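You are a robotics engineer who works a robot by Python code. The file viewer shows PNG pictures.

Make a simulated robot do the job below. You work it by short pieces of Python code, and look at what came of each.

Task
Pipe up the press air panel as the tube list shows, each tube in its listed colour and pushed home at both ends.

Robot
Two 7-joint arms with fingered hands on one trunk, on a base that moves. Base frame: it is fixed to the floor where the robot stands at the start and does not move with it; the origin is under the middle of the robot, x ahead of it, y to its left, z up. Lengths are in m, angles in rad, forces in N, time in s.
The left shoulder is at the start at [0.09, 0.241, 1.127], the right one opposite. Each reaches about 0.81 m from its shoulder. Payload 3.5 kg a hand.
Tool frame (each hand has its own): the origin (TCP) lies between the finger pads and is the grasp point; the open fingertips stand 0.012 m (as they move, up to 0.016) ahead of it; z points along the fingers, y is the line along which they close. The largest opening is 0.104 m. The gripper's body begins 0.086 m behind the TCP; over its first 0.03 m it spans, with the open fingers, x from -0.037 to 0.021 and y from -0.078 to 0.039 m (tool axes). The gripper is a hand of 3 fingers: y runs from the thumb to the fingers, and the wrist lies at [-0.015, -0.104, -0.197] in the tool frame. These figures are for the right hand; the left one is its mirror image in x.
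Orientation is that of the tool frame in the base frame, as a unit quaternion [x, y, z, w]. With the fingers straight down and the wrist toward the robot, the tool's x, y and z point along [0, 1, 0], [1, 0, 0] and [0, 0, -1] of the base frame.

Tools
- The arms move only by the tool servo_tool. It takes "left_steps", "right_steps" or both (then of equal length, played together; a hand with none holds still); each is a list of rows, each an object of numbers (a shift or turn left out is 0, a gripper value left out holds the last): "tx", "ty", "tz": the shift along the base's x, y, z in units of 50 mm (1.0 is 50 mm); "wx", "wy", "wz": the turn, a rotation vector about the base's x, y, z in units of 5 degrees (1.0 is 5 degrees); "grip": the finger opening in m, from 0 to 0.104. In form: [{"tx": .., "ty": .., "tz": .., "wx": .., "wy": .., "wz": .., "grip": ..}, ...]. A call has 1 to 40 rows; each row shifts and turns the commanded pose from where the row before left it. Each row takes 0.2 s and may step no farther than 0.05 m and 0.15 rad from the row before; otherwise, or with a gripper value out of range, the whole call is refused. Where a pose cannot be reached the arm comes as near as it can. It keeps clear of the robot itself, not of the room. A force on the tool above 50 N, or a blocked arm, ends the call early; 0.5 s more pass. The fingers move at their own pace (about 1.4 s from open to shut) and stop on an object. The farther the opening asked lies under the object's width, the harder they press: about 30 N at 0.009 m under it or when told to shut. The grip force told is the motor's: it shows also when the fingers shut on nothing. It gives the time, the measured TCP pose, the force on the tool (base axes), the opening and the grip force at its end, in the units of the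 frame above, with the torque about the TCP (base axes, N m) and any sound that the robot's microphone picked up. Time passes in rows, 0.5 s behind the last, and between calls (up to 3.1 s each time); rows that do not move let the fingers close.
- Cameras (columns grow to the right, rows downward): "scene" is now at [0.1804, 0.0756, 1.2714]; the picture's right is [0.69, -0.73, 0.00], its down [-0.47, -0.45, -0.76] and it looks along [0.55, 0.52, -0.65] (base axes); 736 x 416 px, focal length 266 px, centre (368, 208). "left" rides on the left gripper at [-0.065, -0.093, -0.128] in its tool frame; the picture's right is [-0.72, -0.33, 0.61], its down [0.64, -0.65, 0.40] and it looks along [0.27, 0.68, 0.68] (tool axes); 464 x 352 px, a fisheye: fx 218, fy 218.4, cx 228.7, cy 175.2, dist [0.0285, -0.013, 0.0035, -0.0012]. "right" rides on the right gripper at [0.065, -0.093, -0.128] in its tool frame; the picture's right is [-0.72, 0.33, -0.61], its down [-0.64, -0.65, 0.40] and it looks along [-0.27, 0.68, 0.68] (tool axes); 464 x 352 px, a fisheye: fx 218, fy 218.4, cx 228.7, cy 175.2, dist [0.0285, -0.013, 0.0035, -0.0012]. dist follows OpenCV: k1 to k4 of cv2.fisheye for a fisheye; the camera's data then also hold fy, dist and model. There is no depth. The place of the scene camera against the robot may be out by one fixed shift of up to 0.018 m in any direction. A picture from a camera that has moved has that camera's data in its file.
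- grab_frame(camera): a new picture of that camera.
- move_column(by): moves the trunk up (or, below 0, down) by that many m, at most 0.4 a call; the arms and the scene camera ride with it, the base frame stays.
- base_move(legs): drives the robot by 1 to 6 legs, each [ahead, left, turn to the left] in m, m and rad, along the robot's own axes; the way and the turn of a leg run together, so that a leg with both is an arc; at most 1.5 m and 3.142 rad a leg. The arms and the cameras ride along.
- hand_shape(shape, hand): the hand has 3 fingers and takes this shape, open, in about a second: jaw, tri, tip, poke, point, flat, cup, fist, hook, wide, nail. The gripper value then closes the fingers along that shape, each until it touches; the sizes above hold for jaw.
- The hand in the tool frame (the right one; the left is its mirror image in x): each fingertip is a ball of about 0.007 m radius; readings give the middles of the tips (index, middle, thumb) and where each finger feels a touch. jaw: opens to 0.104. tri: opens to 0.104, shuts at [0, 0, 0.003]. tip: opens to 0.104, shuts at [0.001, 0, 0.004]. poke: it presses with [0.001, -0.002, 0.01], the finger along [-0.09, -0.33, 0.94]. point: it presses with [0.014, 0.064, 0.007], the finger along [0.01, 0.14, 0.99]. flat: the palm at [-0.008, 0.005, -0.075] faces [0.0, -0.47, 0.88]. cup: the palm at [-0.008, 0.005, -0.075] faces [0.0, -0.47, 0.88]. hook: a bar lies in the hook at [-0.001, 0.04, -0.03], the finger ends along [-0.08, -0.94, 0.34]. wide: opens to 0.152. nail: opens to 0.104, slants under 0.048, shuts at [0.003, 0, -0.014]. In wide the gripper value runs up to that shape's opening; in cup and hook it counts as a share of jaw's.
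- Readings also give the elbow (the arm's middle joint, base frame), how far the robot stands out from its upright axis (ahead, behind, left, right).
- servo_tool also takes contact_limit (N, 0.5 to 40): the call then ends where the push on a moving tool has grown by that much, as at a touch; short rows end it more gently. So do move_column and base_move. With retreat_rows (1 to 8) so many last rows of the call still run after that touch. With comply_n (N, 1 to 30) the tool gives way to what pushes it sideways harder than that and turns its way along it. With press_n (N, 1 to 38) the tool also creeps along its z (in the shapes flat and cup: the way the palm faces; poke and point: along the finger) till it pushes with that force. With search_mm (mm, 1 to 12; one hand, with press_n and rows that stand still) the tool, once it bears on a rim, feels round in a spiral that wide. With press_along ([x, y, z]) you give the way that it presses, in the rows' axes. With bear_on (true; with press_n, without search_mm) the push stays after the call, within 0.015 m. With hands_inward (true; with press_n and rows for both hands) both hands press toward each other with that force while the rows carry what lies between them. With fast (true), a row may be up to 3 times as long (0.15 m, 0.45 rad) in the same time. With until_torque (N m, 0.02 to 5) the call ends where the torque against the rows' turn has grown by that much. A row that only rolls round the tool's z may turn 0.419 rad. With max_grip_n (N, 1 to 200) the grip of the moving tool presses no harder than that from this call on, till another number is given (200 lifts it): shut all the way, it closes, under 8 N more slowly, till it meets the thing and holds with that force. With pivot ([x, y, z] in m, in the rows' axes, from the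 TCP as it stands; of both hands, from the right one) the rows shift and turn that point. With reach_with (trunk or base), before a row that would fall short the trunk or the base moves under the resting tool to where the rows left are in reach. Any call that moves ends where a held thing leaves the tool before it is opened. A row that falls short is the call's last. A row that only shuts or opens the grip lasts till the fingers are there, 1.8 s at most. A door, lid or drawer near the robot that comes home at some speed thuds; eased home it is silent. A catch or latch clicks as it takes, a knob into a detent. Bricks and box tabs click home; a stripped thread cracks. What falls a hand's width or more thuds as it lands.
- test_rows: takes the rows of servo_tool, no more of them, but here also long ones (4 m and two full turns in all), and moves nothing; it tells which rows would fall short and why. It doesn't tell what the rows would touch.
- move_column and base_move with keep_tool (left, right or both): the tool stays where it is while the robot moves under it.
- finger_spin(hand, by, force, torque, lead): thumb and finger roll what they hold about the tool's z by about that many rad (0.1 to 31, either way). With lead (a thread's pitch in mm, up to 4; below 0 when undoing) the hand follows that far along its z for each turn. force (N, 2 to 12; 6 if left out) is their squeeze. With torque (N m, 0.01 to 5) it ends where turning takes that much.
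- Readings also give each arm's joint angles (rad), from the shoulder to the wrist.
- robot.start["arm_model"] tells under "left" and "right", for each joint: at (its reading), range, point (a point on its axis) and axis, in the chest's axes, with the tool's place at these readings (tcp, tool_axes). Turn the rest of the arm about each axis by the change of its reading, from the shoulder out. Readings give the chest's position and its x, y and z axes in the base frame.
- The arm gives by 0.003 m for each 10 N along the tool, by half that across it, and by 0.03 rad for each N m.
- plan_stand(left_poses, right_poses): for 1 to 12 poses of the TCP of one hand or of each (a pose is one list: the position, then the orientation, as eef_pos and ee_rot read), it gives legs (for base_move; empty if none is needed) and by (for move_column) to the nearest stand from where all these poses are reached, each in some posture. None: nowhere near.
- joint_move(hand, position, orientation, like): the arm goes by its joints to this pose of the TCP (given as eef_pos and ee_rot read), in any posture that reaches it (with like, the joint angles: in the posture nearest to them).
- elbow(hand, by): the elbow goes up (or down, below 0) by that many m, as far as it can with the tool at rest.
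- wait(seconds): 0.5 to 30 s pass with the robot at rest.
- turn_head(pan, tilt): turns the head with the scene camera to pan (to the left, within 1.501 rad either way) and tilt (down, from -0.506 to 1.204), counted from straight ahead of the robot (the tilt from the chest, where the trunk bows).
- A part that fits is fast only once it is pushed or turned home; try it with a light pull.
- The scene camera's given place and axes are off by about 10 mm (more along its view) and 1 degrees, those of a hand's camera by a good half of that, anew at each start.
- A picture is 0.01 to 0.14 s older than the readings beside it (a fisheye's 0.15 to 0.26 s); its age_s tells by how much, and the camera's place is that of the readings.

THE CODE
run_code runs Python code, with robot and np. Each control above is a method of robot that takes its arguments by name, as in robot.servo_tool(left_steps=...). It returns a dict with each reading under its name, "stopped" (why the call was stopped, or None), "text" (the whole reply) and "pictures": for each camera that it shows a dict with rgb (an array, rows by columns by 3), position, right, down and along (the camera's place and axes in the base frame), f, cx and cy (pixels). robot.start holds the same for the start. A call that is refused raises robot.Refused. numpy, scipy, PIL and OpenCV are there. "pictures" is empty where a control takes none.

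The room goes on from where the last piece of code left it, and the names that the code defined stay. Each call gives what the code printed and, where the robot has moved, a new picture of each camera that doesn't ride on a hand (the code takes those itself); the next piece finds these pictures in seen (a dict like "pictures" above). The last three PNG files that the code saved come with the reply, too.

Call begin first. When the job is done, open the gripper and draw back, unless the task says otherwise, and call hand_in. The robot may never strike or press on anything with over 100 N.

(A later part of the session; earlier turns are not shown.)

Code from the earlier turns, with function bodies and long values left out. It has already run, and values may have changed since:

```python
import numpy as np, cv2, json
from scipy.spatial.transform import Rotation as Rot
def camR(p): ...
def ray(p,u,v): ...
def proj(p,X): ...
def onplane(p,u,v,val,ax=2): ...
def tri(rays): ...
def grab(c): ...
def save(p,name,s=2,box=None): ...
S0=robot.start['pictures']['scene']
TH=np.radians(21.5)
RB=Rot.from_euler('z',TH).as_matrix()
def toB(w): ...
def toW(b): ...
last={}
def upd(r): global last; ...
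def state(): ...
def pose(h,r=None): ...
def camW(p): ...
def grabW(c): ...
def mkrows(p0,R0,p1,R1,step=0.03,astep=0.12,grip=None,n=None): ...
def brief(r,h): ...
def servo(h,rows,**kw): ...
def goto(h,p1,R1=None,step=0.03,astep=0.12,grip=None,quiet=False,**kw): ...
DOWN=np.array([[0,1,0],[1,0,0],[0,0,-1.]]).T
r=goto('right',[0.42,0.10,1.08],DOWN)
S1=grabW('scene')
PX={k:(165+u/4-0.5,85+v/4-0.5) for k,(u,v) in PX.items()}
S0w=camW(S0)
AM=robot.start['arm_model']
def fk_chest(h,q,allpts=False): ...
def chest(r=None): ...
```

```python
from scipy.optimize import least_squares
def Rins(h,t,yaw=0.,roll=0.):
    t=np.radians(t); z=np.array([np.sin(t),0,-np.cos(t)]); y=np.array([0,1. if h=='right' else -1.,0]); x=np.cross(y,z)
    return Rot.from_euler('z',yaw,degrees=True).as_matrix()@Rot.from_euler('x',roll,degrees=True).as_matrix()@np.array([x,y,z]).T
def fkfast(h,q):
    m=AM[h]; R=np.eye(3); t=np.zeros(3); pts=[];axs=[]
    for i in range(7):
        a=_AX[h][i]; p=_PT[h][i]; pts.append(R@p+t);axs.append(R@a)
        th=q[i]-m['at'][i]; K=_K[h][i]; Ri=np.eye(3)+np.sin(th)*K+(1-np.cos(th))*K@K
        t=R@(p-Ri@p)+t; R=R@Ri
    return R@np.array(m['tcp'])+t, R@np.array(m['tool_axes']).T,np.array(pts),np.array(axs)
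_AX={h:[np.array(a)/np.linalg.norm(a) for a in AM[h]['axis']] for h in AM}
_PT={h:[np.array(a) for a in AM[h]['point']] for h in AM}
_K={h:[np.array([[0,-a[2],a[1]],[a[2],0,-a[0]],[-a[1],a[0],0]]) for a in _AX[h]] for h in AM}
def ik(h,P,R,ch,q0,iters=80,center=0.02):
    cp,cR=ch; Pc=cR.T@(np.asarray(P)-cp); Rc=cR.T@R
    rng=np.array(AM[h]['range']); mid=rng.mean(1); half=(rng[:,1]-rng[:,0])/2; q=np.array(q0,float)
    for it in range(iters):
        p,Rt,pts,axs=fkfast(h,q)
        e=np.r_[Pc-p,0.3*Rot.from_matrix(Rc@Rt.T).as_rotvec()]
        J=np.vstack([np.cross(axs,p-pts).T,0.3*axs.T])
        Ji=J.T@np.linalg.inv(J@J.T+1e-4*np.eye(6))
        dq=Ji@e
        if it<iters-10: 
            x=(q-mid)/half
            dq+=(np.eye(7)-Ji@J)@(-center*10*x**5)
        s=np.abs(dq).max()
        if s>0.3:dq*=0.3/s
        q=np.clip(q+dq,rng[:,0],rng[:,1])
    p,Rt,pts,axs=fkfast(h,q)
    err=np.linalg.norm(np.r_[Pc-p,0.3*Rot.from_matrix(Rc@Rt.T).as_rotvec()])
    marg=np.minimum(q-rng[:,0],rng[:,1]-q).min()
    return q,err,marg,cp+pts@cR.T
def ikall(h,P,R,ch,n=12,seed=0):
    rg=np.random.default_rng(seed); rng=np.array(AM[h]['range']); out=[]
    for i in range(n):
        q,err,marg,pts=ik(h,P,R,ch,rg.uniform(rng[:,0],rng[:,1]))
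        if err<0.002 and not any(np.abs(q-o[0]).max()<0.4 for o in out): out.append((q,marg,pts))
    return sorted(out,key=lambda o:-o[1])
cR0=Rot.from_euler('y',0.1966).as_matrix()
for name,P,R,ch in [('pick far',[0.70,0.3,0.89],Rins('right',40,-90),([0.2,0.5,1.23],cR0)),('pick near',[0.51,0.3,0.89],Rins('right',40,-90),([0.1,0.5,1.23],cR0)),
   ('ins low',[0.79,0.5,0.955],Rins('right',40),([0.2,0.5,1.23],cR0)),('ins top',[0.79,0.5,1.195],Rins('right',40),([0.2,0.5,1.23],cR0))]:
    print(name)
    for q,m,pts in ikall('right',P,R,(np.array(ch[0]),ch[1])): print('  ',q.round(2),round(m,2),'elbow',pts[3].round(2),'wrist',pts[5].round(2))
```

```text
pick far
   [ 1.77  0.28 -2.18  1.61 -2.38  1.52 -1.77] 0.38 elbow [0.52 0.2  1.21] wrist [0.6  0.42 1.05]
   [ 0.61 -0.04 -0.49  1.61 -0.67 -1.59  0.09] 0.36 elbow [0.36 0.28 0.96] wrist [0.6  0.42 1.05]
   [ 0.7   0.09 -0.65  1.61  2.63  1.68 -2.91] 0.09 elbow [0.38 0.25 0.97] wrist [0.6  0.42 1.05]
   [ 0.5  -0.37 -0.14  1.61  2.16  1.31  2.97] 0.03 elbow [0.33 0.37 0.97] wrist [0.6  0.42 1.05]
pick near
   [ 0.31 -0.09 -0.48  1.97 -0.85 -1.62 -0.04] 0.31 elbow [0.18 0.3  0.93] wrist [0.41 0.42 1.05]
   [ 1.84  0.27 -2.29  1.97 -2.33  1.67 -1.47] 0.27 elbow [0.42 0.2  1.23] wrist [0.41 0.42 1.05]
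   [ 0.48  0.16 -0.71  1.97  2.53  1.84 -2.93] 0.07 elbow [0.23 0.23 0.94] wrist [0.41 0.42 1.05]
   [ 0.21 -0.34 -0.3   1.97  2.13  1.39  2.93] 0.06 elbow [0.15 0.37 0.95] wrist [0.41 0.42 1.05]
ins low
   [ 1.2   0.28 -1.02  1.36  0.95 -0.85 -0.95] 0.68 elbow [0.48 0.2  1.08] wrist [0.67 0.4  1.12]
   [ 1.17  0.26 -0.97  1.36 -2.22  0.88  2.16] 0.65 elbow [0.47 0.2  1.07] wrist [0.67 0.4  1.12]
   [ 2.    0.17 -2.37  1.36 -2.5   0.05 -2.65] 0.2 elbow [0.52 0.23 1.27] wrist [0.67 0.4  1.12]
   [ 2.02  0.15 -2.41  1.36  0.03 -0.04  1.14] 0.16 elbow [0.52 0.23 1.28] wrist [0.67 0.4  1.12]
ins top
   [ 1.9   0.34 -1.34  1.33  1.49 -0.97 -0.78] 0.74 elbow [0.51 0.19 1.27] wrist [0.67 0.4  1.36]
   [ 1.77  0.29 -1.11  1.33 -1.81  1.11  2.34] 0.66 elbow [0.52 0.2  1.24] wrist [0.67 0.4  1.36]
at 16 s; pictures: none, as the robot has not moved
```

```python
qr=np.array([1.2,0.28,-1.02,1.36,0.95,-0.85,-0.95])
print(fkfast('right',qr)[:2])
for s6 in(1,-1):
    print(fkfast('left',qr*np.array([1,1,-1,1,-1,s6,-1]))[:2])
r=upd(robot.move_column(by=0.15)); print(r['text'])
```

```text
(array([ 0.6336, -0.0008, -0.15  ]), array([[-0.6211,  0.0013,  0.7838],
       [ 0.0067,  1.    ,  0.0037],
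       [-0.7837,  0.0076, -0.621 ]]))
(array([ 0.4434,  0.7807, -0.0451]), array([[-0.5824, -0.4934,  0.646 ],
       [-0.1508,  0.8465,  0.5107],
       [-0.7988,  0.2001, -0.5674]]))
(array([0.3949, 0.6368, 0.2494]), array([[-0.3889, -0.7417,  0.5465],
       [ 0.8987, -0.1749,  0.4023],
       [-0.2028,  0.6476,  0.7345]]))
time: 18.7
left_eef_pos: [0.0037, 0.9915, 1.2091]
left_ee_rot: [0.567, 0.824, -0.002, -0.002]
left_ft_force: [0.1, 0.6, 0.0]
left_moment: [0.02, 0.01, 0.01]
left_gripper_width: 0.1037
left_grip_force: 0.0
left_shape: jaw
left_fingertips: [[-0.0062, 0.0581, 0.0033], [0.0108, 0.059, 0.0043], [0.0003, -0.0594, 0.0023]]
left_joint angles: [0.272, 1.236, 0.562, 2.201, 1.377, -1.822, 0.442]
left_elbow: [-0.2876, 0.9906, 1.2019]
right_eef_pos: [0.3542, 0.2478, 1.2289]
right_ee_rot: [0.563, 0.826, 0.001, -0.001]
right_ft_force: [-0.5, 0.4, -0.1]
right_moment: [-0.03, 0.0, 0.02]
right_gripper_width: 0.1034
right_grip_force: 0.1
right_shape: jaw
right_fingertips: [[0.0067, 0.0579, 0.0024], [-0.011, 0.0596, 0.0031], [0.0002, -0.0592, 0.002]]
right_joint angles: [1.262, 1.414, -0.611, 2.047, -1.714, 1.571, -2.587]
right_elbow: [0.1176, 0.0079, 1.2775]
trunk travel left (down, up): [-0.375, 0.379]
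robot x, y, heading: [-0.1773, 0.466, 0.36]
stands out: [0.498, 0.24, 0.601, 0.604]
chest position: [-0.1554, 0.4761, 1.2802]
chest axes: [[0.9316, 0.3555, -0.0752], [-0.3565, 0.9343, 0.0], [0.0703, 0.0268, 0.9972]]
head pan, tilt: [0.0, 0.398]
at 19 s; pictures: scene
```

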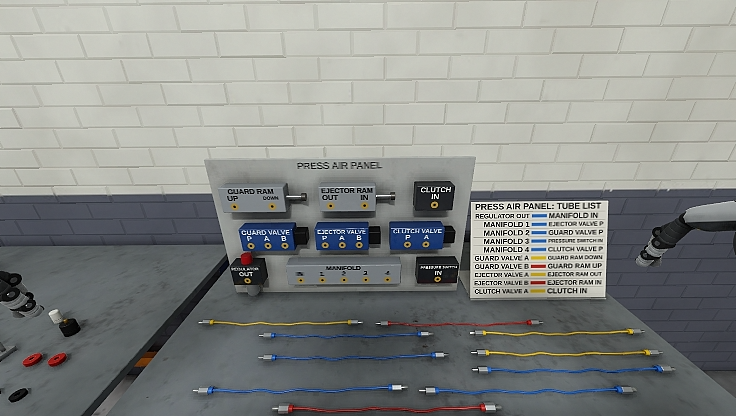

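```python
import itertools
pr,Rr=fkfast('right',qr)[:2]
for s in itertools.product((1,-1),repeat=4):
    sg=np.array([1,1,s[0],1,s[1],s[2],s[3]])
    p,R=fkfast('left',qr*sg)[:2]
    if np.linalg.norm(p*[1,-1,1]-pr)<0.02: print(sg,p,R); MIR=sg
ch=chest(); print(ch)
for h,P in(('right',[0.50,0.30,1.2]),('left',[0.50,0.70,1.2])):
    for q,m,pts in ikall(h,P,Rins(h,30,-45 if h=='right' else 45),ch,n=20): print(h,q.round(2),round(m,2),pts[3].round(2),pts[5].round(2))
```

```text
[1 1 1 1 1 1 1] [ 0.6337  0.001  -0.1499] [[ 0.6209  0.0014  0.7839]
 [ 0.0068 -1.     -0.0036]
 [ 0.7839  0.0075 -0.6209]]
(array([0.0299, 0.4999, 1.2802]), array([[ 0.9971,  0.0107,  0.0752],
       [-0.0107,  0.9999, -0.0008],
       [-0.0752,  0.    ,  0.9972]]))
right [ 2.26  0.87 -1.94  2.12  1.22 -1.06  0.41] 0.39 [0.23 0.04 1.39] [0.37 0.29 1.38]
right [ 1.71  0.88 -1.28  2.12  1.09 -1.41  0.26] 0.39 [0.26 0.04 1.3 ] [0.37 0.29 1.38]
right [ 2.1   0.9  -1.75  2.12 -1.95  1.17 -2.77] 0.23 [0.24 0.04 1.37] [0.37 0.29 1.38]
right [-0.65  2.36  0.91  2.12  1.28 -0.88  0.49] 0.2 [0.21 0.06 1.44] [0.37 0.29 1.38]
right [-0.56  2.42  0.79  2.12 -1.84  0.79 -2.62] 0.15 [0.2  0.07 1.46] [0.37 0.29 1.38]
right [ 1.11  0.49 -0.48  2.12 -2.41  1.92  3.  ] 0.0 [0.29 0.13 1.16] [0.37 0.29 1.38]
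left [ 2.31  0.89 -1.99  2.14  1.23 -1.05  0.43] 0.37 [0.23 0.96 1.4 ] [0.37 0.71 1.38]
left [ 1.71  0.92 -1.28  2.14  1.1  -1.41  0.27] 0.37 [0.26 0.96 1.3 ] [0.37 0.71 1.38]
left [ 2.1   0.93 -1.74  2.14 -1.96  1.19 -2.77] 0.23 [0.24 0.96 1.36] [0.37 0.71 1.38]
left [-0.62  2.34  0.89  2.14  1.27 -0.89  0.5 ] 0.23 [0.21 0.94 1.44] [0.37 0.71 1.38]
left [-0.53  2.4   0.77  2.14 -1.85  0.79 -2.61] 0.17 [0.21 0.93 1.46] [0.37 0.71 1.38]
left [ 1.09  0.5  -0.46  2.14 -2.42  1.94  3.  ] 0.0 [0.3  0.87 1.16] [0.37 0.71 1.38]
at 19 s; pictures: none, as the robot has not moved
```

```python
def quatB(R): return [float(x) for x in Rot.from_matrix(RB@R).as_quat()]
def jmove(h,P,R,like=None):
    kw={} if like is None else {'like':[float(x) for x in like]}
    r=upd(robot.joint_move(hand=h,position=[float(x) for x in toB(P)],orientation=quatB(R),**kw)); brief(r,h); print(r[h+'_joint angles']); return r
r=jmove('right',[0.50,0.25,1.22],Rins('right',30,-45),[1.71,0.88,-1.28,2.12,1.09,-1.41,0.26])
r=goto('left',[0.50,0.75,1.22],Rins('left',30,45))
print(r['text'])
```

```text
right t 23.5 pos [0.4992 0.2503 1.2199] F [-0.4  0.5  0.5] w 0.1039 gf 0.1 stop None
[1.665, 1.007, -1.164, 2.096, 1.18, -1.401, 0.091]
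left t 25.7 pos [0.4994 0.7499 1.2215] F [-0.1  0.1  0.2] w 0.1036 gf 0.1 stop None
time: 25.7
left_eef_pos: [0.1898, 0.8807, 1.2215]
left_ee_rot: [0.809, 0.529, 0.216, -0.139]
left_ft_force: [-0.1, 0.1, 0.2]
left_moment: [0.0, -0.03, -0.01]
left_gripper_width: 0.1036
left_grip_force: 0.1
left_shape: jaw
left_fingertips: [[-0.0062, 0.0581, 0.0033], [0.0108, 0.059, 0.0043], [0.0003, -0.0594, 0.0023]]
left_joint angles: [-0.353, 2.316, 0.592, 2.11, 1.463, -0.705, 0.29]
left_elbow: [-0.1954, 0.9448, 1.4662]
right_eef_pos: [0.3747, 0.4173, 1.221]
right_ee_rot: [0.195, 0.946, -0.052, 0.255]
right_ft_force: [-0.6, 0.2, -0.5]
right_moment: [0.0, -0.04, 0.0]
right_gripper_width: 0.1039
right_grip_force: 0.1
right_shape: jaw
right_fingertips: [[0.0067, 0.0579, 0.0024], [-0.011, 0.0596, 0.0031], [0.0002, -0.0592, 0.002]]
right_joint angles: [1.691, 1.012, -1.192, 2.094, 1.189, -1.391, 0.094]
right_elbow: [0.2041, 0.0966, 1.297]
left joints allow a turn about the tool's z of: [1.745, -1.571]
trunk travel left (down, up): [-0.375, 0.379]
robot x, y, heading: [-0.1774, 0.466, 0.36]
stands out: [0.561, 0.24, 0.528, 0.552]
chest position: [-0.1554, 0.4759, 1.281]
chest axes: [[0.9316, 0.3555, -0.0754], [-0.3566, 0.9343, -0.0003], [0.0703, 0.0271, 0.9972]]
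head pan, tilt: [0.0, 0.398]
at 26 s; pictures: scene
```

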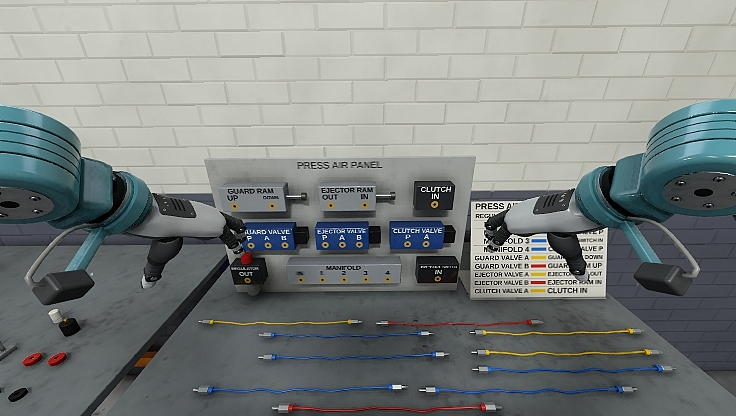

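```python
r=jmove('left',[0.50,0.75,1.22],Rins('left',30,45),[1.69,1.01,-1.19,2.1,1.19,-1.39,0.09])
r=upd(robot.base_move(legs=[[0.13,0.05,0.01]])); print(r['text'])
r=upd(robot.turn_head(pan=0,tilt=0.65))
save(grab('left'),'a.png');save(grab('right'),'b.png')
```

```text
left t 29.9 pos [0.5014 0.7509 1.2203] F [-0.1 -0.5  0.7] w 0.1036 gf 0.1 stop None
[1.613, 1.035, -1.114, 2.115, 1.166, -1.422, 0.093]
time: 31.6
left_eef_pos: [0.2886, 0.9803, 1.2195]
left_ee_rot: [0.805, 0.535, 0.213, -0.144]
left_ft_force: [0.4, -0.2, 0.1]
left_moment: [-0.01, 0.0, 0.0]
left_gripper_width: 0.1036
left_grip_force: 0.0
left_shape: jaw
left_fingertips: [[-0.0062, 0.0581, 0.0033], [0.0108, 0.059, 0.0043], [0.0003, -0.0594, 0.0023]]
left_joint angles: [1.611, 1.035, -1.112, 2.115, 1.166, -1.422, 0.094]
left_elbow: [-0.0509, 1.0922, 1.2919]
right_eef_pos: [0.4768, 0.5176, 1.219]
right_ee_rot: [0.189, 0.947, -0.052, 0.254]
right_ft_force: [-0.1, -1.3, 0.3]
right_moment: [0.01, 0.03, -0.03]
right_gripper_width: 0.1039
right_grip_force: 0.0
right_shape: jaw
right_fingertips: [[0.0067, 0.0579, 0.0024], [-0.011, 0.0596, 0.0031], [0.0002, -0.0592, 0.002]]
right_joint angles: [1.679, 1.014, -1.199, 2.098, 1.176, -1.379, 0.098]
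right_elbow: [0.3093, 0.1956, 1.3025]
trunk travel left (down, up): [-0.379, 0.375]
robot x, y, heading: [-0.0759, 0.5562, 0.377]
stands out: [0.562, 0.24, 0.558, 0.552]
chest position: [-0.0527, 0.5692, 1.2849]
chest axes: [[0.9276, 0.3663, -0.0736], [-0.3673, 0.9301, -0.0003], [0.0683, 0.0273, 0.9973]]
head pan, tilt: [0.0, 0.398]
at 33 s; pictures: scene, a.png, b.png
```

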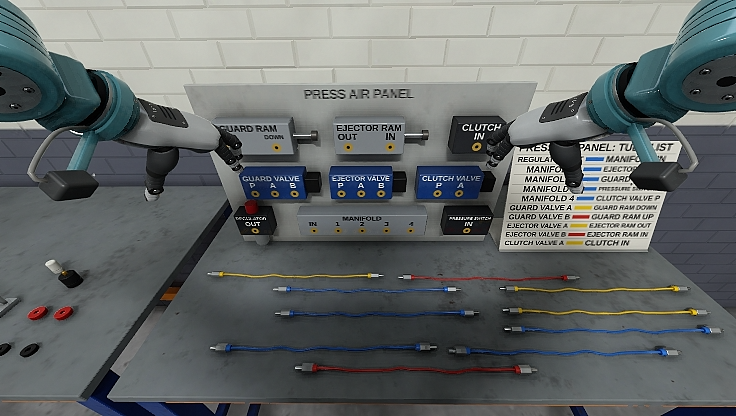

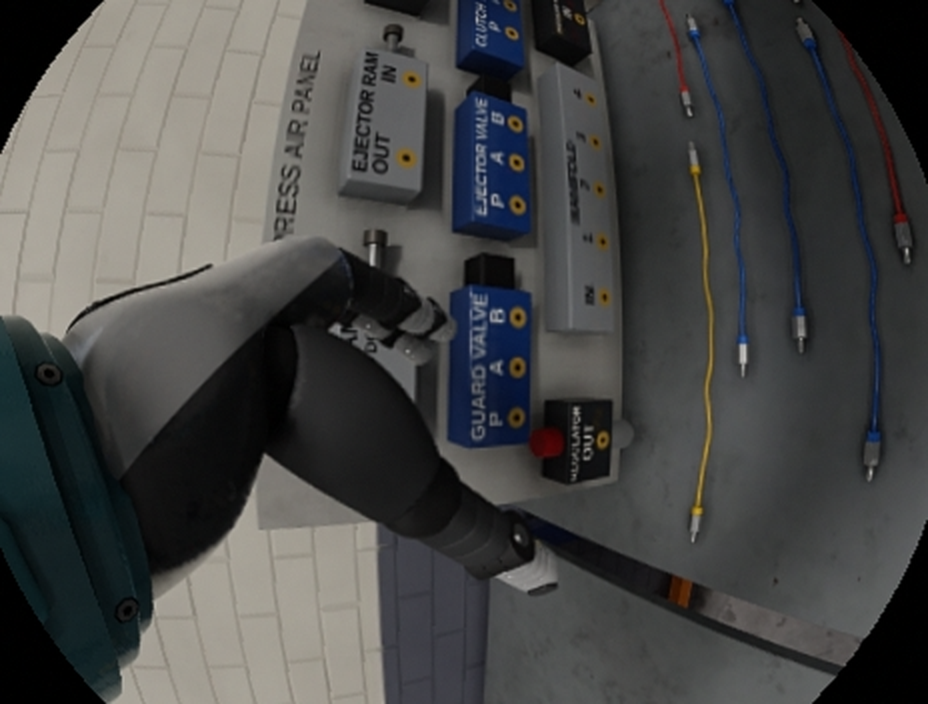

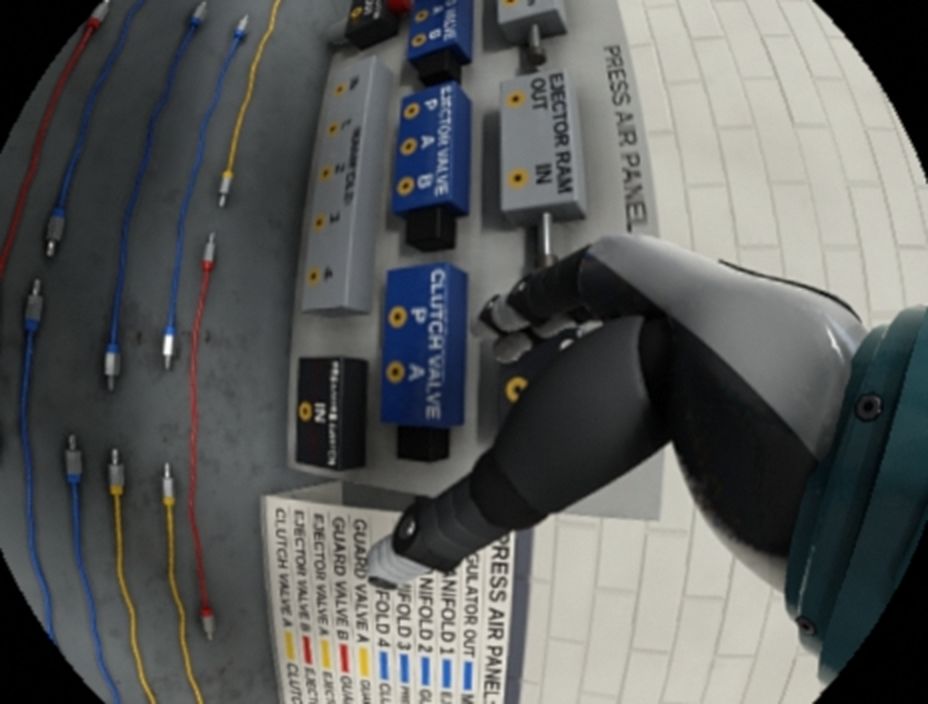

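```python
CAL=[]
def snap(c,tag=''):
    p=grabW(c); p['cam']=c; p['tag']=tag; p['base']=list(last['robot x, y, heading'])
    if c!='scene': p['tool']=pose(c)
    return p
def park(h,**kw):
    bx=toW(list(last['robot x, y, heading'][:2])+[0]); s=1 if h=='left' else -1
    return goto(h,[bx[0]+0.45,bx[1]+s*0.33,1.22],Rins(h,30,45*s),**kw)
def hv(h,v,c=0.55): return v if h=='right' else 2*c-v
park('left');park('right')
for pan,tilt in [(0,0.65),(0.35,0.5),(-0.35,0.5),(0.3,0.85),(-0.3,0.85),(0,0.3)]:
    upd(robot.turn_head(pan=pan,tilt=tilt)); state(); CAL.append(snap('scene'))
upd(robot.turn_head(pan=0,tilt=0.65))
for h in('right','left'):
    s=1 if h=='right' else -1
    for (u,v,z,t,yaw,roll) in [(0.68,0.36,1.2,40,-45,0),(0.70,0.50,1.15,40,-30,0),(0.70,0.50,1.02,40,-30,0),(0.70,0.34,1.03,50,-10,0),(0.70,0.42,1.10,60,0,20),(0.68,0.42,1.05,20,-70,0),(0.66,0.40,1.12,60,-40,-25),(0.70,0.58,1.10,55,-15,0)]:
        goto(h,[u,hv(h,v),z],Rins(h,t,s*yaw,s*roll)); state(); CAL.append(snap(h))
    park(h)
def sheet(ims,name,cols=4,s=1):
    ims=[i['rgb'] if isinstance(i,dict) else i for i in ims]
    hh=max(i.shape[0] for i in ims);ww=max(i.shape[1] for i in ims); rows=(len(ims)+cols-1)//cols
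    A=np.zeros((rows*hh,cols*ww,3),np.uint8)
    for k,i in enumerate(ims): A[k//cols*hh:k//cols*hh+i.shape[0],k%cols*ww:k%cols*ww+i.shape[1]]=i
    save(A,name,s)
sheet(CAL[6:14],'a.png');sheet(CAL[14:22],'b.png')
```

```text
left t 33.8 pos [0.5822 0.8767 1.2191] F [0.2 0.5 0.1] w 0.1036 gf 0.2 stop None
right t 35.0 pos [0.5845 0.214  1.22  ] F [0.3 0.3 0.5] w 0.1039 gf 0.2 stop None
right t 48.8 pos [0.6793 0.3611 1.2013] F [0.8 0.  0. ] w 0.1039 gf 0.0 stop None
right t 50.8 pos [0.7003 0.4985 1.1493] F [ 0.7  0.2 -0.2] w 0.1039 gf 0.0 stop None
right t 52.7 pos [0.7001 0.5014 1.0195] F [-0.5 -0.  -0.4] w 0.1039 gf 0.1 stop None
right t 54.9 pos [0.6994 0.3398 1.0307] F [ 0.7 -0.4 -0.5] w 0.1039 gf 0.0 stop None
right t 56.6 pos [0.7007 0.4182 1.1009] F [-0.7 -0.2 -0.1] w 0.1039 gf 0.1 stop None
right t 59.7 pos [0.6794 0.42   1.0487] F [-0.1  0.8 -0.4] w 0.1039 gf 0.2 stop None
right t 62.4 pos [0.6593 0.4013 1.1192] F [-0.  -0.6  0. ] w 0.1039 gf 0.1 stop None
right t 64.7 pos [0.7008 0.5802 1.1008] F [ 0.1 -0.6  0. ] w 0.1039 gf 0.0 stop None
right t 68.4 pos [0.585  0.215  1.2194] F [0.3 0.7 1.1] w 0.1039 gf 0.1 stop None
left t 70.0 pos [0.6783 0.7371 1.2   ] F [ 0.3 -0.9 -0.2] w 0.1036 gf 0.0 stop None
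  !! err 0.0034 0.4
left t 72.0 pos [0.6984 0.6004 1.1502] F [-0.3  1.   0. ] w 0.1036 gf 0.1 stop None
left t 73.9 pos [0.7028 0.6001 1.02  ] F [-0.   0.8  0.5] w 0.1036 gf 0.1 stop None
left t 76.0 pos [0.7005 0.759  1.0311] F [ 0.1 -0.3  0.8] w 0.1036 gf 0.1 stop None
left t 77.7 pos [0.6987 0.6808 1.0988] F [-0.8  0.6 -0.5] w 0.1036 gf 0.0 stop None
left t 80.7 pos [0.681  0.6786 1.0504] F [ 0.2  0.6 -1.5] w 0.1036 gf 0.1 stop None
left t 83.3 pos [0.6613 0.6994 1.1195] F [-0.3 -0.7  0.4] w 0.1036 gf 0.0 stop None
left t 85.7 pos [0.6988 0.5207 1.0998] F [-0.7  0.2  0.2] w 0.1036 gf 0.0 stop None
left t 89.4 pos [0.5846 0.8761 1.2214] F [-0.1  0.3  0.2] w 0.1036 gf 0.0 stop None
at 89 s; pictures: scene, a.png, b.png
```

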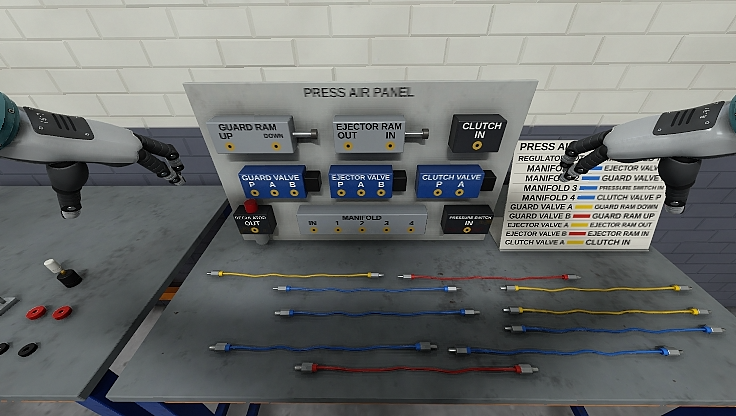

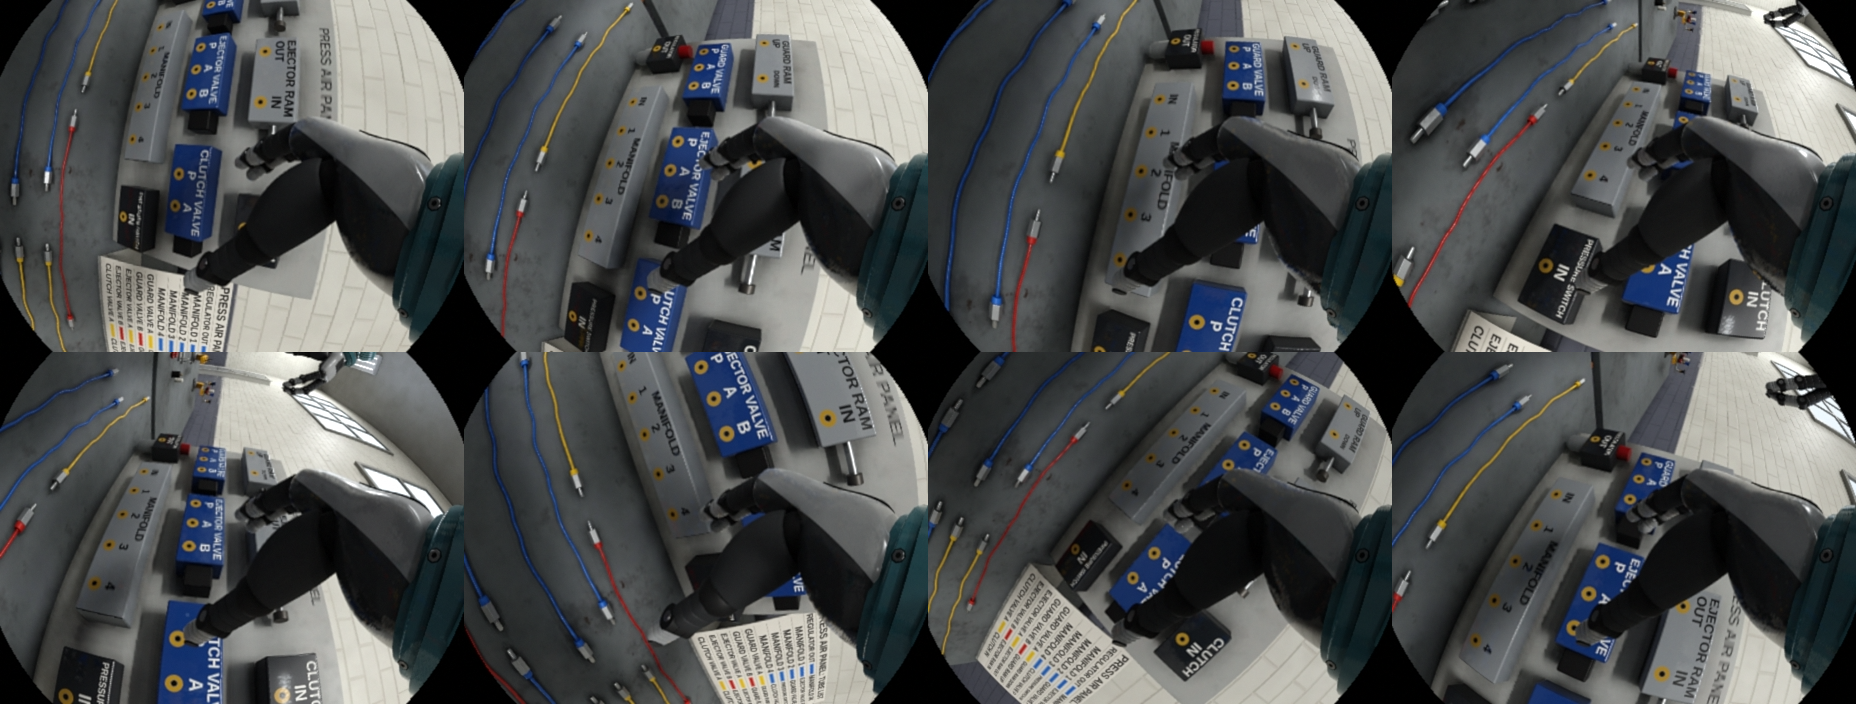

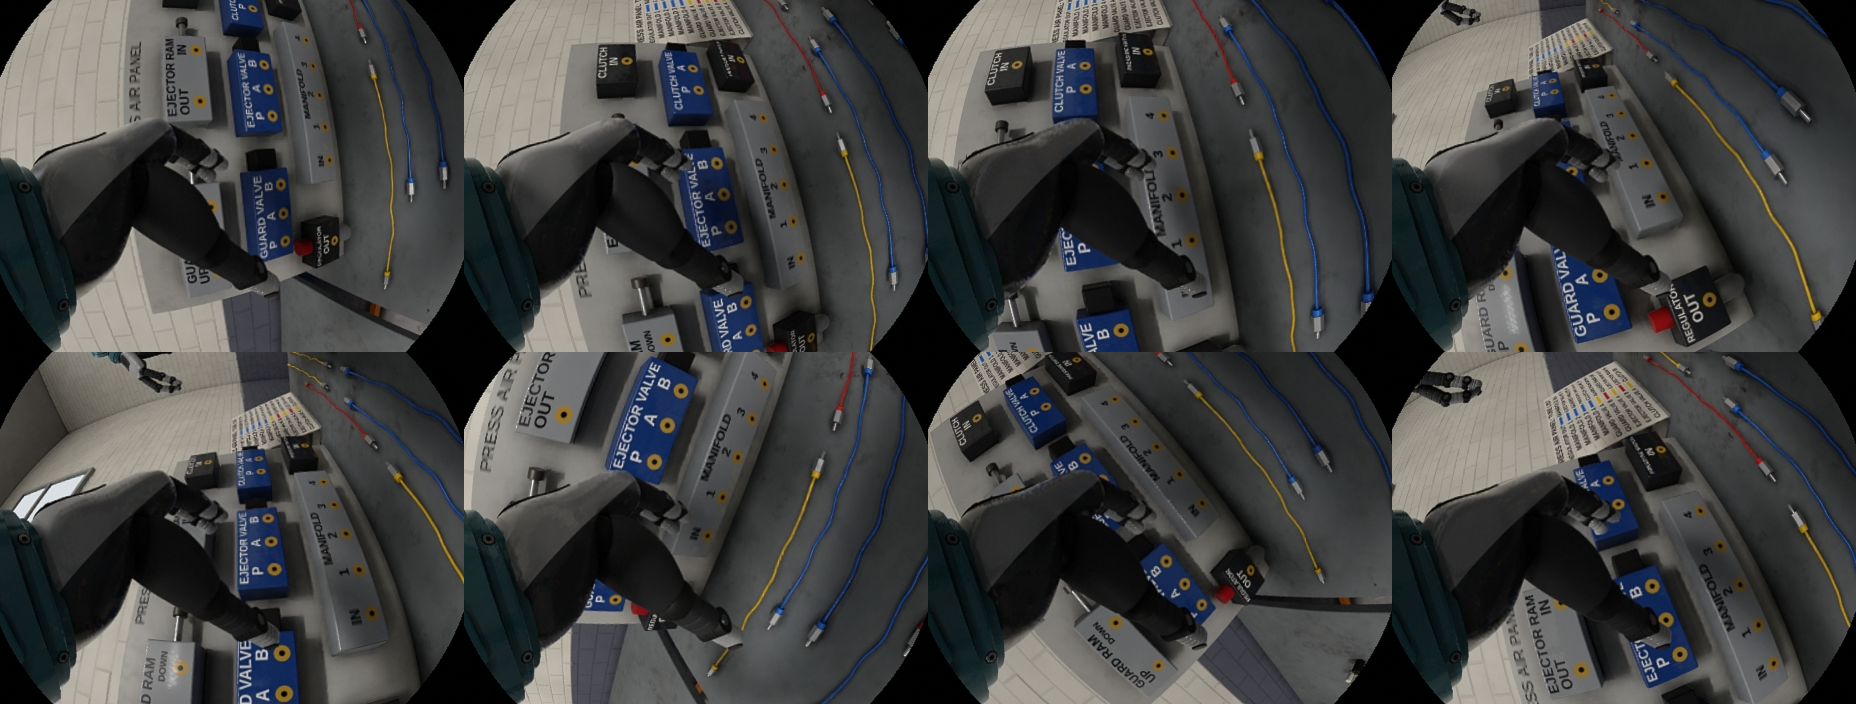

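```python
PORT={k:onplane(S1,*uv,0.82,0) for k,uv in PX.items()}
CC={c:np.zeros(6) for c in('scene','left','right')}   # camera frame shift, rotvec
SS=np.zeros(3) # scene shift in robot frame
def corr(p,cc=None,ss=None,extra=None):
    cc=CC[p['cam']] if cc is None else cc
    R=camR(p); U,_,Vt=np.linalg.svd(R); R=U@Vt
    pos=p['position']+R@cc[:3]; R=R@Rot.from_rotvec(cc[3:]).as_matrix()
    if p['cam']=='scene': pos=pos+(SS if ss is None else ss)
    if extra is not None: pos=pos+extra[:3]; R=Rot.from_rotvec(extra[3:]).as_matrix()@R
    q=dict(p); q['position']=pos; q['right'],q['down'],q['along']=R.T
    return q
def rect(p,C,e1,e2,h1,h2,res=0.0005,interp=cv2.INTER_CUBIC):
    a=np.arange(-h1,h1+res/2,res);b=np.arange(-h2,h2+res/2,res)
    X=np.asarray(C)+a[None,:,None]*np.asarray(e1,float)+b[:,None,None]*np.asarray(e2,float)
    uv=proj(p,X).astype(np.float32)
    return cv2.remap(p['rgb'],uv[...,0],uv[...,1],interp),X
def yel(im):
    f=im.astype(np.float32); return np.clip((np.minimum(f[...,0],f[...,1]*1.25)-f[...,2])/(f.max(-1)+40),0,1)
_g=np.arange(-26,27)*0.0005; _r=np.hypot(*np.meshgrid(_g,_g))
TPL=cv2.GaussianBlur(((_r<0.009)&(_r>0.0035)).astype(np.float32),(0,0),2.0)
def find_ring(p,C,search=0.018):
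    uv=proj(p,C); H,W=p['rgb'].shape[:2]
    d=C-p['position']; dist=np.linalg.norm(d)
    if d@p['along']<0 or not(6<uv[0]<W-6 and 6<uv[1]<H-6) or d[0]/dist<0.35: return None
    im,X=rect(p,C,[0,-1,0],[0,0,-1],search+0.013,search+0.013)
    m=cv2.matchTemplate(yel(im),TPL,cv2.TM_CCOEFF_NORMED)
    i,j=np.unravel_index(np.argmax(m),m.shape)
    if i in(0,m.shape[0]-1) or j in(0,m.shape[1]-1): return None
    di=0.5*(m[i-1,j]-m[i+1,j])/(m[i-1,j]-2*m[i,j]+m[i+1,j]); dj=0.5*(m[i,j-1]-m[i,j+1])/(m[i,j-1]-2*m[i,j]+m[i,j+1])
    P=X[i+26,j+26]+np.array([0,-dj*0.0005,-di*0.0005])
    return proj(p,P),float(m[i,j]),P,im
def detect(CAL,search,thr=0.8):
    obs=[]
    for n,p in enumerate(CAL):
        q=corr(p)
        for k,C in PORT.items():
            f=find_ring(q,C,search)
            if f and f[1]>thr: obs.append((n,k,f[0],f[1]))
    return obs
obs=detect(CAL,0.022); print(len(obs),np.bincount([o[0] for o in obs]), np.percentile([o[3] for o in obs],[5,50,95]))
KEYS=list(PORT)
def ba(CAL,obs,sp=0.0006,sr=0.002):
    global SS
    N=len(CAL); by={n:[o for o in obs if o[0]==n] for n in range(N)}
    def un(x): return {c:x[6*i:6*i+6] for i,c in enumerate(('scene','left','right'))},x[18:21],x[21:81].reshape(20,3),x[81:].reshape(N,6)
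    def res(x):
        cc,ss,P,E=un(x); out=[]
        for n in range(N):
            if not by[n]: continue
            q=corr(CAL[n],cc[CAL[n]['cam']],ss,E[n])
            out.append((proj(q,P[[KEYS.index(o[1]) for o in by[n]]])-np.array([o[2] for o in by[n]])).ravel()/0.25)
        pri=[(E/np.r_[[sp]*3,[sr]*3]).ravel(),ss/0.01]+[cc[c]/np.r_[[0.008]*3,[0.015]*3] for c in cc]
        return np.concatenate(out+pri)
    x0=np.r_[CC['scene'],CC['left'],CC['right'],SS,np.array([PORT[k] for k in KEYS]).ravel(),np.zeros(6*N)]
    s=least_squares(res,x0,loss='soft_l1',f_scale=2.,x_scale=0.001,max_nfev=30)
    cc,ss,P,E=un(s.x); CC.update(cc); SS=ss
    for k,v in zip(KEYS,P): PORT[k]=v
    r=s.fun[:2*len(obs)].reshape(-1,2)*0.25
    print('px rms',np.sqrt((r**2).sum(1).mean()),'median',np.median(np.linalg.norm(r,axis=1)),'E rms',np.sqrt((E**2).mean(0)))
    return E,r
E,rr=ba(CAL,obs)
obs=detect(CAL,0.006,0.85);print(len(obs)); E,rr=ba(CAL,obs)
print(CC,SS)
for k in KEYS: print(k,PORT[k])
print((E*1000).round(1))
```

```text
251 [17 19 17 18 17 17 10 15 11  5  9  9 13 12  9  9  7  7  9  7  4 10] [0.8384 0.9225 0.9935]
px rms 4.186352192432664 median 0.11888861613727464 E rms [0.0006 0.0051 0.0019 0.0011 0.0013 0.0015]
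255
px rms 0.08623394217184209 median 0.06545215456037838 E rms [0.0002 0.0003 0.0003 0.0007 0.0008 0.0009]
{'scene': array([-0.0044,  0.0043,  0.001 ,  0.0028,  0.0003,  0.0108]), 'left': array([-0.0027,  0.0009, -0.0007, -0.0167, -0.0011, -0.0099]), 'right': array([ 0.0002,  0.0034, -0.0006, -0.0112, -0.0023, -0.0048])} [-0.0074 -0.0024 -0.0087]
GR_UP [0.8201 0.848  1.1836]
GR_DN [0.8192 0.7483 1.1834]
ER_OUT [0.8168 0.5934 1.1836]
ER_IN [0.8153 0.5033 1.1837]
CL_IN [0.8082 0.3182 1.1809]
GV_P [0.8205 0.8266 1.0634]
GV_A [0.8197 0.7785 1.0635]
GV_B [0.819  0.7304 1.0635]
EV_P [0.817  0.6164 1.0636]
EV_A [0.8164 0.5683 1.0636]
EV_B [0.8156 0.5204 1.0636]
CV_P [0.8139 0.3844 1.0636]
CV_A [0.8133 0.3323 1.0635]
REG [0.8175 0.7984 0.9584]
M_IN [0.8186 0.6985 0.9435]
M1 [0.8175 0.6333 0.9436]
M2 [0.8165 0.5684 0.9437]
M3 [0.8154 0.5035 0.9438]
M4 [0.8144 0.4385 0.944 ]
PS [0.8107 0.289  0.9449]
[[-0.1  0.   0.   0.   0.1 -0.1]
 [ 0.1 -0.  -0.2 -0.1  0.3  0.2]
 [-0.  -0.   0.  -0.3 -0.6 -0.3]
 [-0.1  0.   0.   0.1  0.3  0.1]
 [ 0.1  0.  -0.   0.1 -0.4 -0.4]
 [-0.   0.   0.1 -0.2  0.1  0.2]
 [-0.2  0.1  0.1 -0.8  0.5  1.1]
 [-0.1  0.1  0.3 -0.7 -0.4  0.8]
 [-0.4  0.4 -0.3  0.8  1.4  1.7]
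 [ 0.3  0.1 -0.   0.8  0.1 -0.2]
 [-0.1  0.4  0.3  0.9 -0.5  0.6]
 [ 0.3 -0.6 -0.5 -0.9  0.5 -1.2]
 [-0.1 -0.3 -0.2 -0.1  0.1 -1.2]
 [-0.3 -0.7  0.5  0.5 -0.7 -1.3]
 [ 0.1 -0.3 -0.4 -0.3  1.1 -0.2]
 [-0.1  0.1  0.1  0.9  1.   0.1]
 [-0.  -0.1  0.2  0.1 -0.5 -0.7]
 [ 0.1  0.5  0.1 -0.4 -0.6  1.2]
 [ 0.6  0.1 -0.   0.8 -0.9  2.1]
 [ 0.4  0.1  0.5  0.5 -2.  -0.1]
 [-0.1 -0.1 -0.4 -1.7  0.9 -0.8]
 [-0.3  0.1 -0.1 -0.7  0.7  0.5]]
at 89 s; pictures: none, as the robot has not moved
```

```python
for k in('REG','PS','CL_IN'): print(k,[(o[0],round(o[3],2)) for o in obs if o[1]==k])
PORT['REG']=np.array([0.821,0.854,0.9435]);PORT['PS']=np.array([0.8125,0.289,0.9437]);PORT['CL_IN']=np.array([0.813,0.318,1.1836])
obs=detect(CAL,0.008,0.85);print(len(obs)); 
for k in('REG','PS','CL_IN'): print(k,[(o[0],round(o[3],2)) for o in obs if o[1]==k])
E,rr=ba(CAL,obs)
obs=detect(CAL,0.004,0.85);print(len(obs)); E,rr=ba(CAL,obs)
print(CC,SS)
for k in KEYS: print(k,PORT[k])
A=np.array([PORT[k] for k in KEYS]); co=np.linalg.lstsq(np.c_[np.ones(20),A[:,1]-0.55,A[:,2]-1.06],A[:,0],rcond=None)[0]; print(co, np.degrees(co[1]))
ims=[]
for n in (8,11,13,16,19,21):
    for k in('M2','EV_P','EV_B','M_IN'):
        ims.append(rect(corr(CAL[n]),PORT[k],[0,-1,0],[0,0,-1],0.02,0.02,0.0002)[0])
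sheet(ims,'a.png',cols=8)
```

```text
REG []
PS [(9, 0.87), (10, 0.88)]
CL_IN [(9, 0.88), (10, 0.87)]
256
REG [(17, 0.86)]
PS [(9, 0.86), (10, 0.88)]
CL_IN [(9, 0.88), (10, 0.87)]
px rms 0.08625308923255819 median 0.06527940888415856 E rms [0.0002 0.0003 0.0003 0.0007 0.0008 0.0009]
255
px rms 0.08617693073749723 median 0.06523011407414958 E rms [0.0002 0.0003 0.0003 0.0007 0.0008 0.0009]
{'scene': array([-0.0045,  0.0043,  0.0011,  0.0028,  0.0003,  0.0108]), 'left': array([-0.0027,  0.0009, -0.0008, -0.0168, -0.0011, -0.0099]), 'right': array([ 0.0002,  0.0034, -0.0006, -0.0111, -0.0023, -0.0048])} [-0.0074 -0.0025 -0.0086]
GR_UP [0.82   0.848  1.1836]
GR_DN [0.8192 0.7483 1.1834]
ER_OUT [0.8168 0.5934 1.1836]
ER_IN [0.8153 0.5033 1.1837]
CL_IN [0.8081 0.3182 1.181 ]
GV_P [0.8205 0.8266 1.0634]
GV_A [0.8197 0.7785 1.0635]
GV_B [0.819  0.7304 1.0635]
EV_P [0.817  0.6164 1.0636]
EV_A [0.8163 0.5683 1.0636]
EV_B [0.8156 0.5204 1.0636]
CV_P [0.814  0.3844 1.0636]
CV_A [0.8133 0.3323 1.0635]
REG [0.86   0.8649 0.9177]
M_IN [0.8186 0.6985 0.9435]
M1 [0.8175 0.6333 0.9436]
M2 [0.8165 0.5684 0.9437]
M3 [0.8154 0.5035 0.9438]
M4 [0.8144 0.4385 0.9439]
PS [0.8108 0.289  0.9449]
[ 0.8167  0.0362 -0.0348] 2.071874127203281
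at 89 s; pictures: a.png
```

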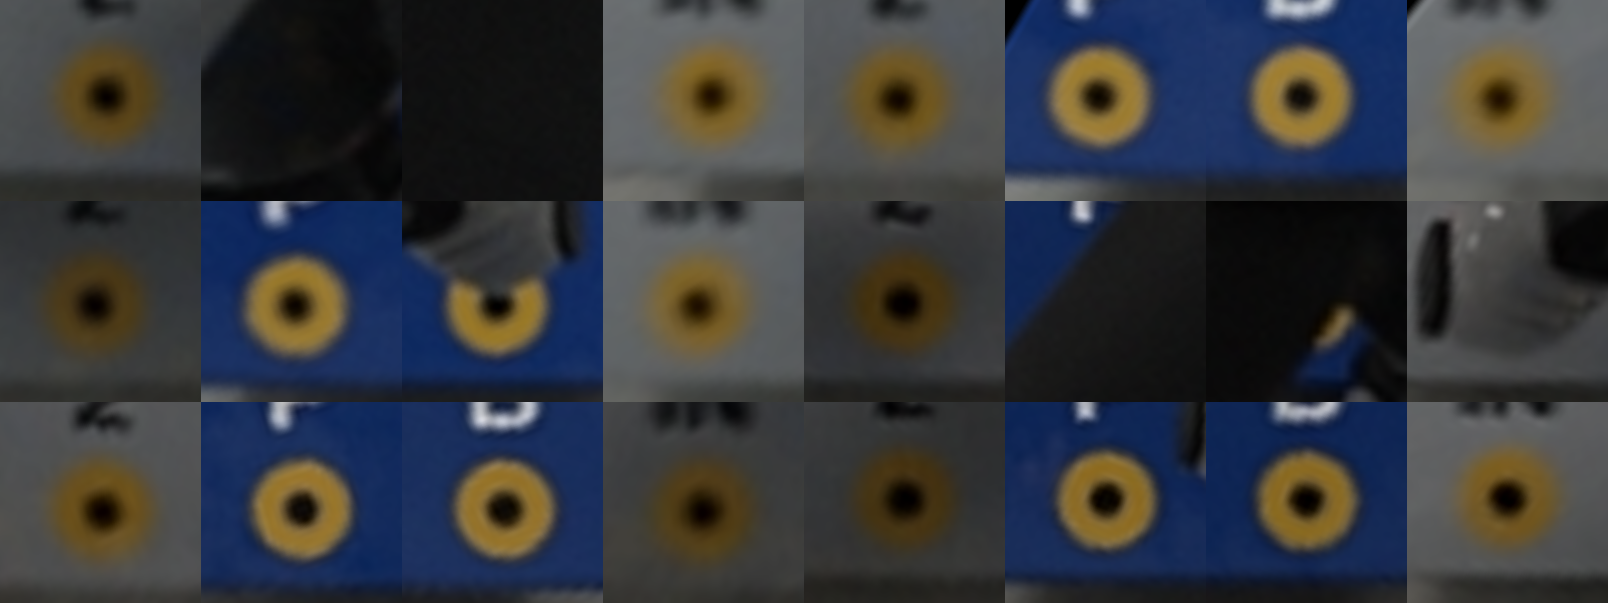

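```python
def yel(im):
    f=im.astype(np.float32); return f[...,0]*1.0-f[...,2]*0.75
TPL=cv2.GaussianBlur(((_r<0.010)&(_r>0.0033)).astype(np.float32),(0,0),2.2)
PORT['REG']=np.array([0.821,0.854,0.9435]);PORT['PS']=np.array([0.8125,0.289,0.9437]);PORT['CL_IN']=np.array([0.813,0.318,1.1836])
obs=detect(CAL,0.006,0.85);print(len(obs)); 
for k in('REG','PS','CL_IN'): print(k,[(o[0],round(o[3],2)) for o in obs if o[1]==k])
E,rr=ba(CAL,obs)
print(CC,SS)
for k in KEYS: print(k,PORT[k])
A=np.array([PORT[k] for k in KEYS]); co=np.linalg.lstsq(np.c_[np.ones(20),A[:,1]-0.55,A[:,2]-1.06],A[:,0],rcond=None)[0]; print(co, np.degrees(co[1]))
```

```text
322
REG [(0, 0.97), (1, 0.97), (2, 0.98), (3, 0.97), (4, 0.97), (5, 0.98), (7, 0.85), (8, 0.9), (13, 0.9), (14, 0.96), (15, 0.95), (17, 0.99), (20, 0.97)]
PS [(0, 0.97), (1, 0.98), (2, 0.96), (3, 0.97), (4, 0.98), (5, 0.97), (6, 0.94), (7, 0.95), (9, 0.98), (10, 0.97), (12, 0.95), (15, 0.92), (16, 0.95), (20, 0.92), (21, 0.94)]
CL_IN [(0, 0.99), (1, 0.98), (2, 0.99), (3, 0.98), (4, 0.99), (5, 0.99), (9, 0.99), (10, 0.96), (12, 0.99), (15, 0.97), (16, 0.97), (17, 0.86), (18, 0.87), (20, 0.97)]
px rms 0.0736613460792628 median 0.052501200253448635 E rms [0.0003 0.0003 0.0003 0.0007 0.0008 0.001 ]
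{'scene': array([-0.0045,  0.0042,  0.0007,  0.0037,  0.0005,  0.0107]), 'left': array([-0.0024,  0.0012, -0.0006, -0.0164, -0.0015, -0.0101]), 'right': array([-0.0002,  0.0034, -0.0004, -0.011 , -0.0015, -0.0051])} [-0.0074 -0.0022 -0.0098]
GR_UP [0.82   0.8481 1.1833]
GR_DN [0.8187 0.7484 1.1833]
ER_OUT [0.8168 0.5936 1.1832]
ER_IN [0.8151 0.5035 1.1835]
CL_IN [0.8129 0.3186 1.1834]
GV_P [0.8203 0.8266 1.0632]
GV_A [0.8196 0.7785 1.0633]
GV_B [0.8189 0.7306 1.0633]
EV_P [0.8171 0.6166 1.0633]
EV_A [0.8164 0.5685 1.0634]
EV_B [0.8157 0.5206 1.0634]
CV_P [0.8138 0.3846 1.0634]
CV_A [0.8131 0.3326 1.0635]
REG [0.8211 0.8587 0.9431]
M_IN [0.8185 0.6986 0.9435]
M1 [0.8175 0.6335 0.9436]
M2 [0.8165 0.5686 0.9437]
M3 [0.8155 0.5036 0.9438]
M4 [0.8145 0.4386 0.9438]
PS [0.8122 0.2889 0.944 ]
[ 0.8161  0.0147 -0.0011] 0.8399612440022567
at 89 s; pictures: none, as the robot has not moved
```

```python
oldRB=RB.copy(); TH=np.radians(21.5-0.84); RB=Rot.from_euler('z',TH).as_matrix(); M=RB.T@oldRB
for k in PORT: PORT[k]=M@PORT[k]
for p in CAL:
    for k in('position','right','down','along'): p[k]=M@p[k]
    if 'tool' in p: p['tool']=(M@p['tool'][0],M@p['tool'][1])
UF=np.mean([PORT[k][0] for k in PORT]); print(UF)
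for k in KEYS: print(k,PORT[k])
ZT=0.872
def top(p,C,h1=0.04,h2=0.02,res=0.0002): return rect(p,C,[0,-1,0],[-1,0,0],h1,h2,res)[0]
im,X=rect(corr(CAL[0]),[0.63,0.38,0.88],[0,-1,0],[-1,0,0],0.65,0.2,0.0008); save(im,'a.png',1)
save(CAL[9],'b.png',4,(0,50,232,226)); save(CAL[11],'c.png',4,(0,120,300,352))
```

```text
0.8079967500774957
GR_UP [0.8075 0.8601 1.1833]
GR_DN [0.8077 0.7603 1.1833]
ER_OUT [0.808  0.6055 1.1832]
ER_IN [0.8076 0.5154 1.1835]
CL_IN [0.8082 0.3305 1.1834]
GV_P [0.8081 0.8385 1.0632]
GV_A [0.8081 0.7904 1.0633]
GV_B [0.8081 0.7425 1.0633]
EV_P [0.808  0.6285 1.0633]
EV_A [0.808  0.5804 1.0634]
EV_B [0.808  0.5325 1.0634]
CV_P [0.8081 0.3965 1.0634]
CV_A [0.8082 0.3444 1.0635]
REG [0.8084 0.8706 0.9431]
M_IN [0.8082 0.7105 0.9435]
M1 [0.8081 0.6454 0.9436]
M2 [0.8081 0.5805 0.9437]
M3 [0.808  0.5155 0.9438]
M4 [0.8079 0.4505 0.9438]
PS [0.8079 0.3008 0.944 ]
at 89 s; pictures: a.png, b.png, c.png
```

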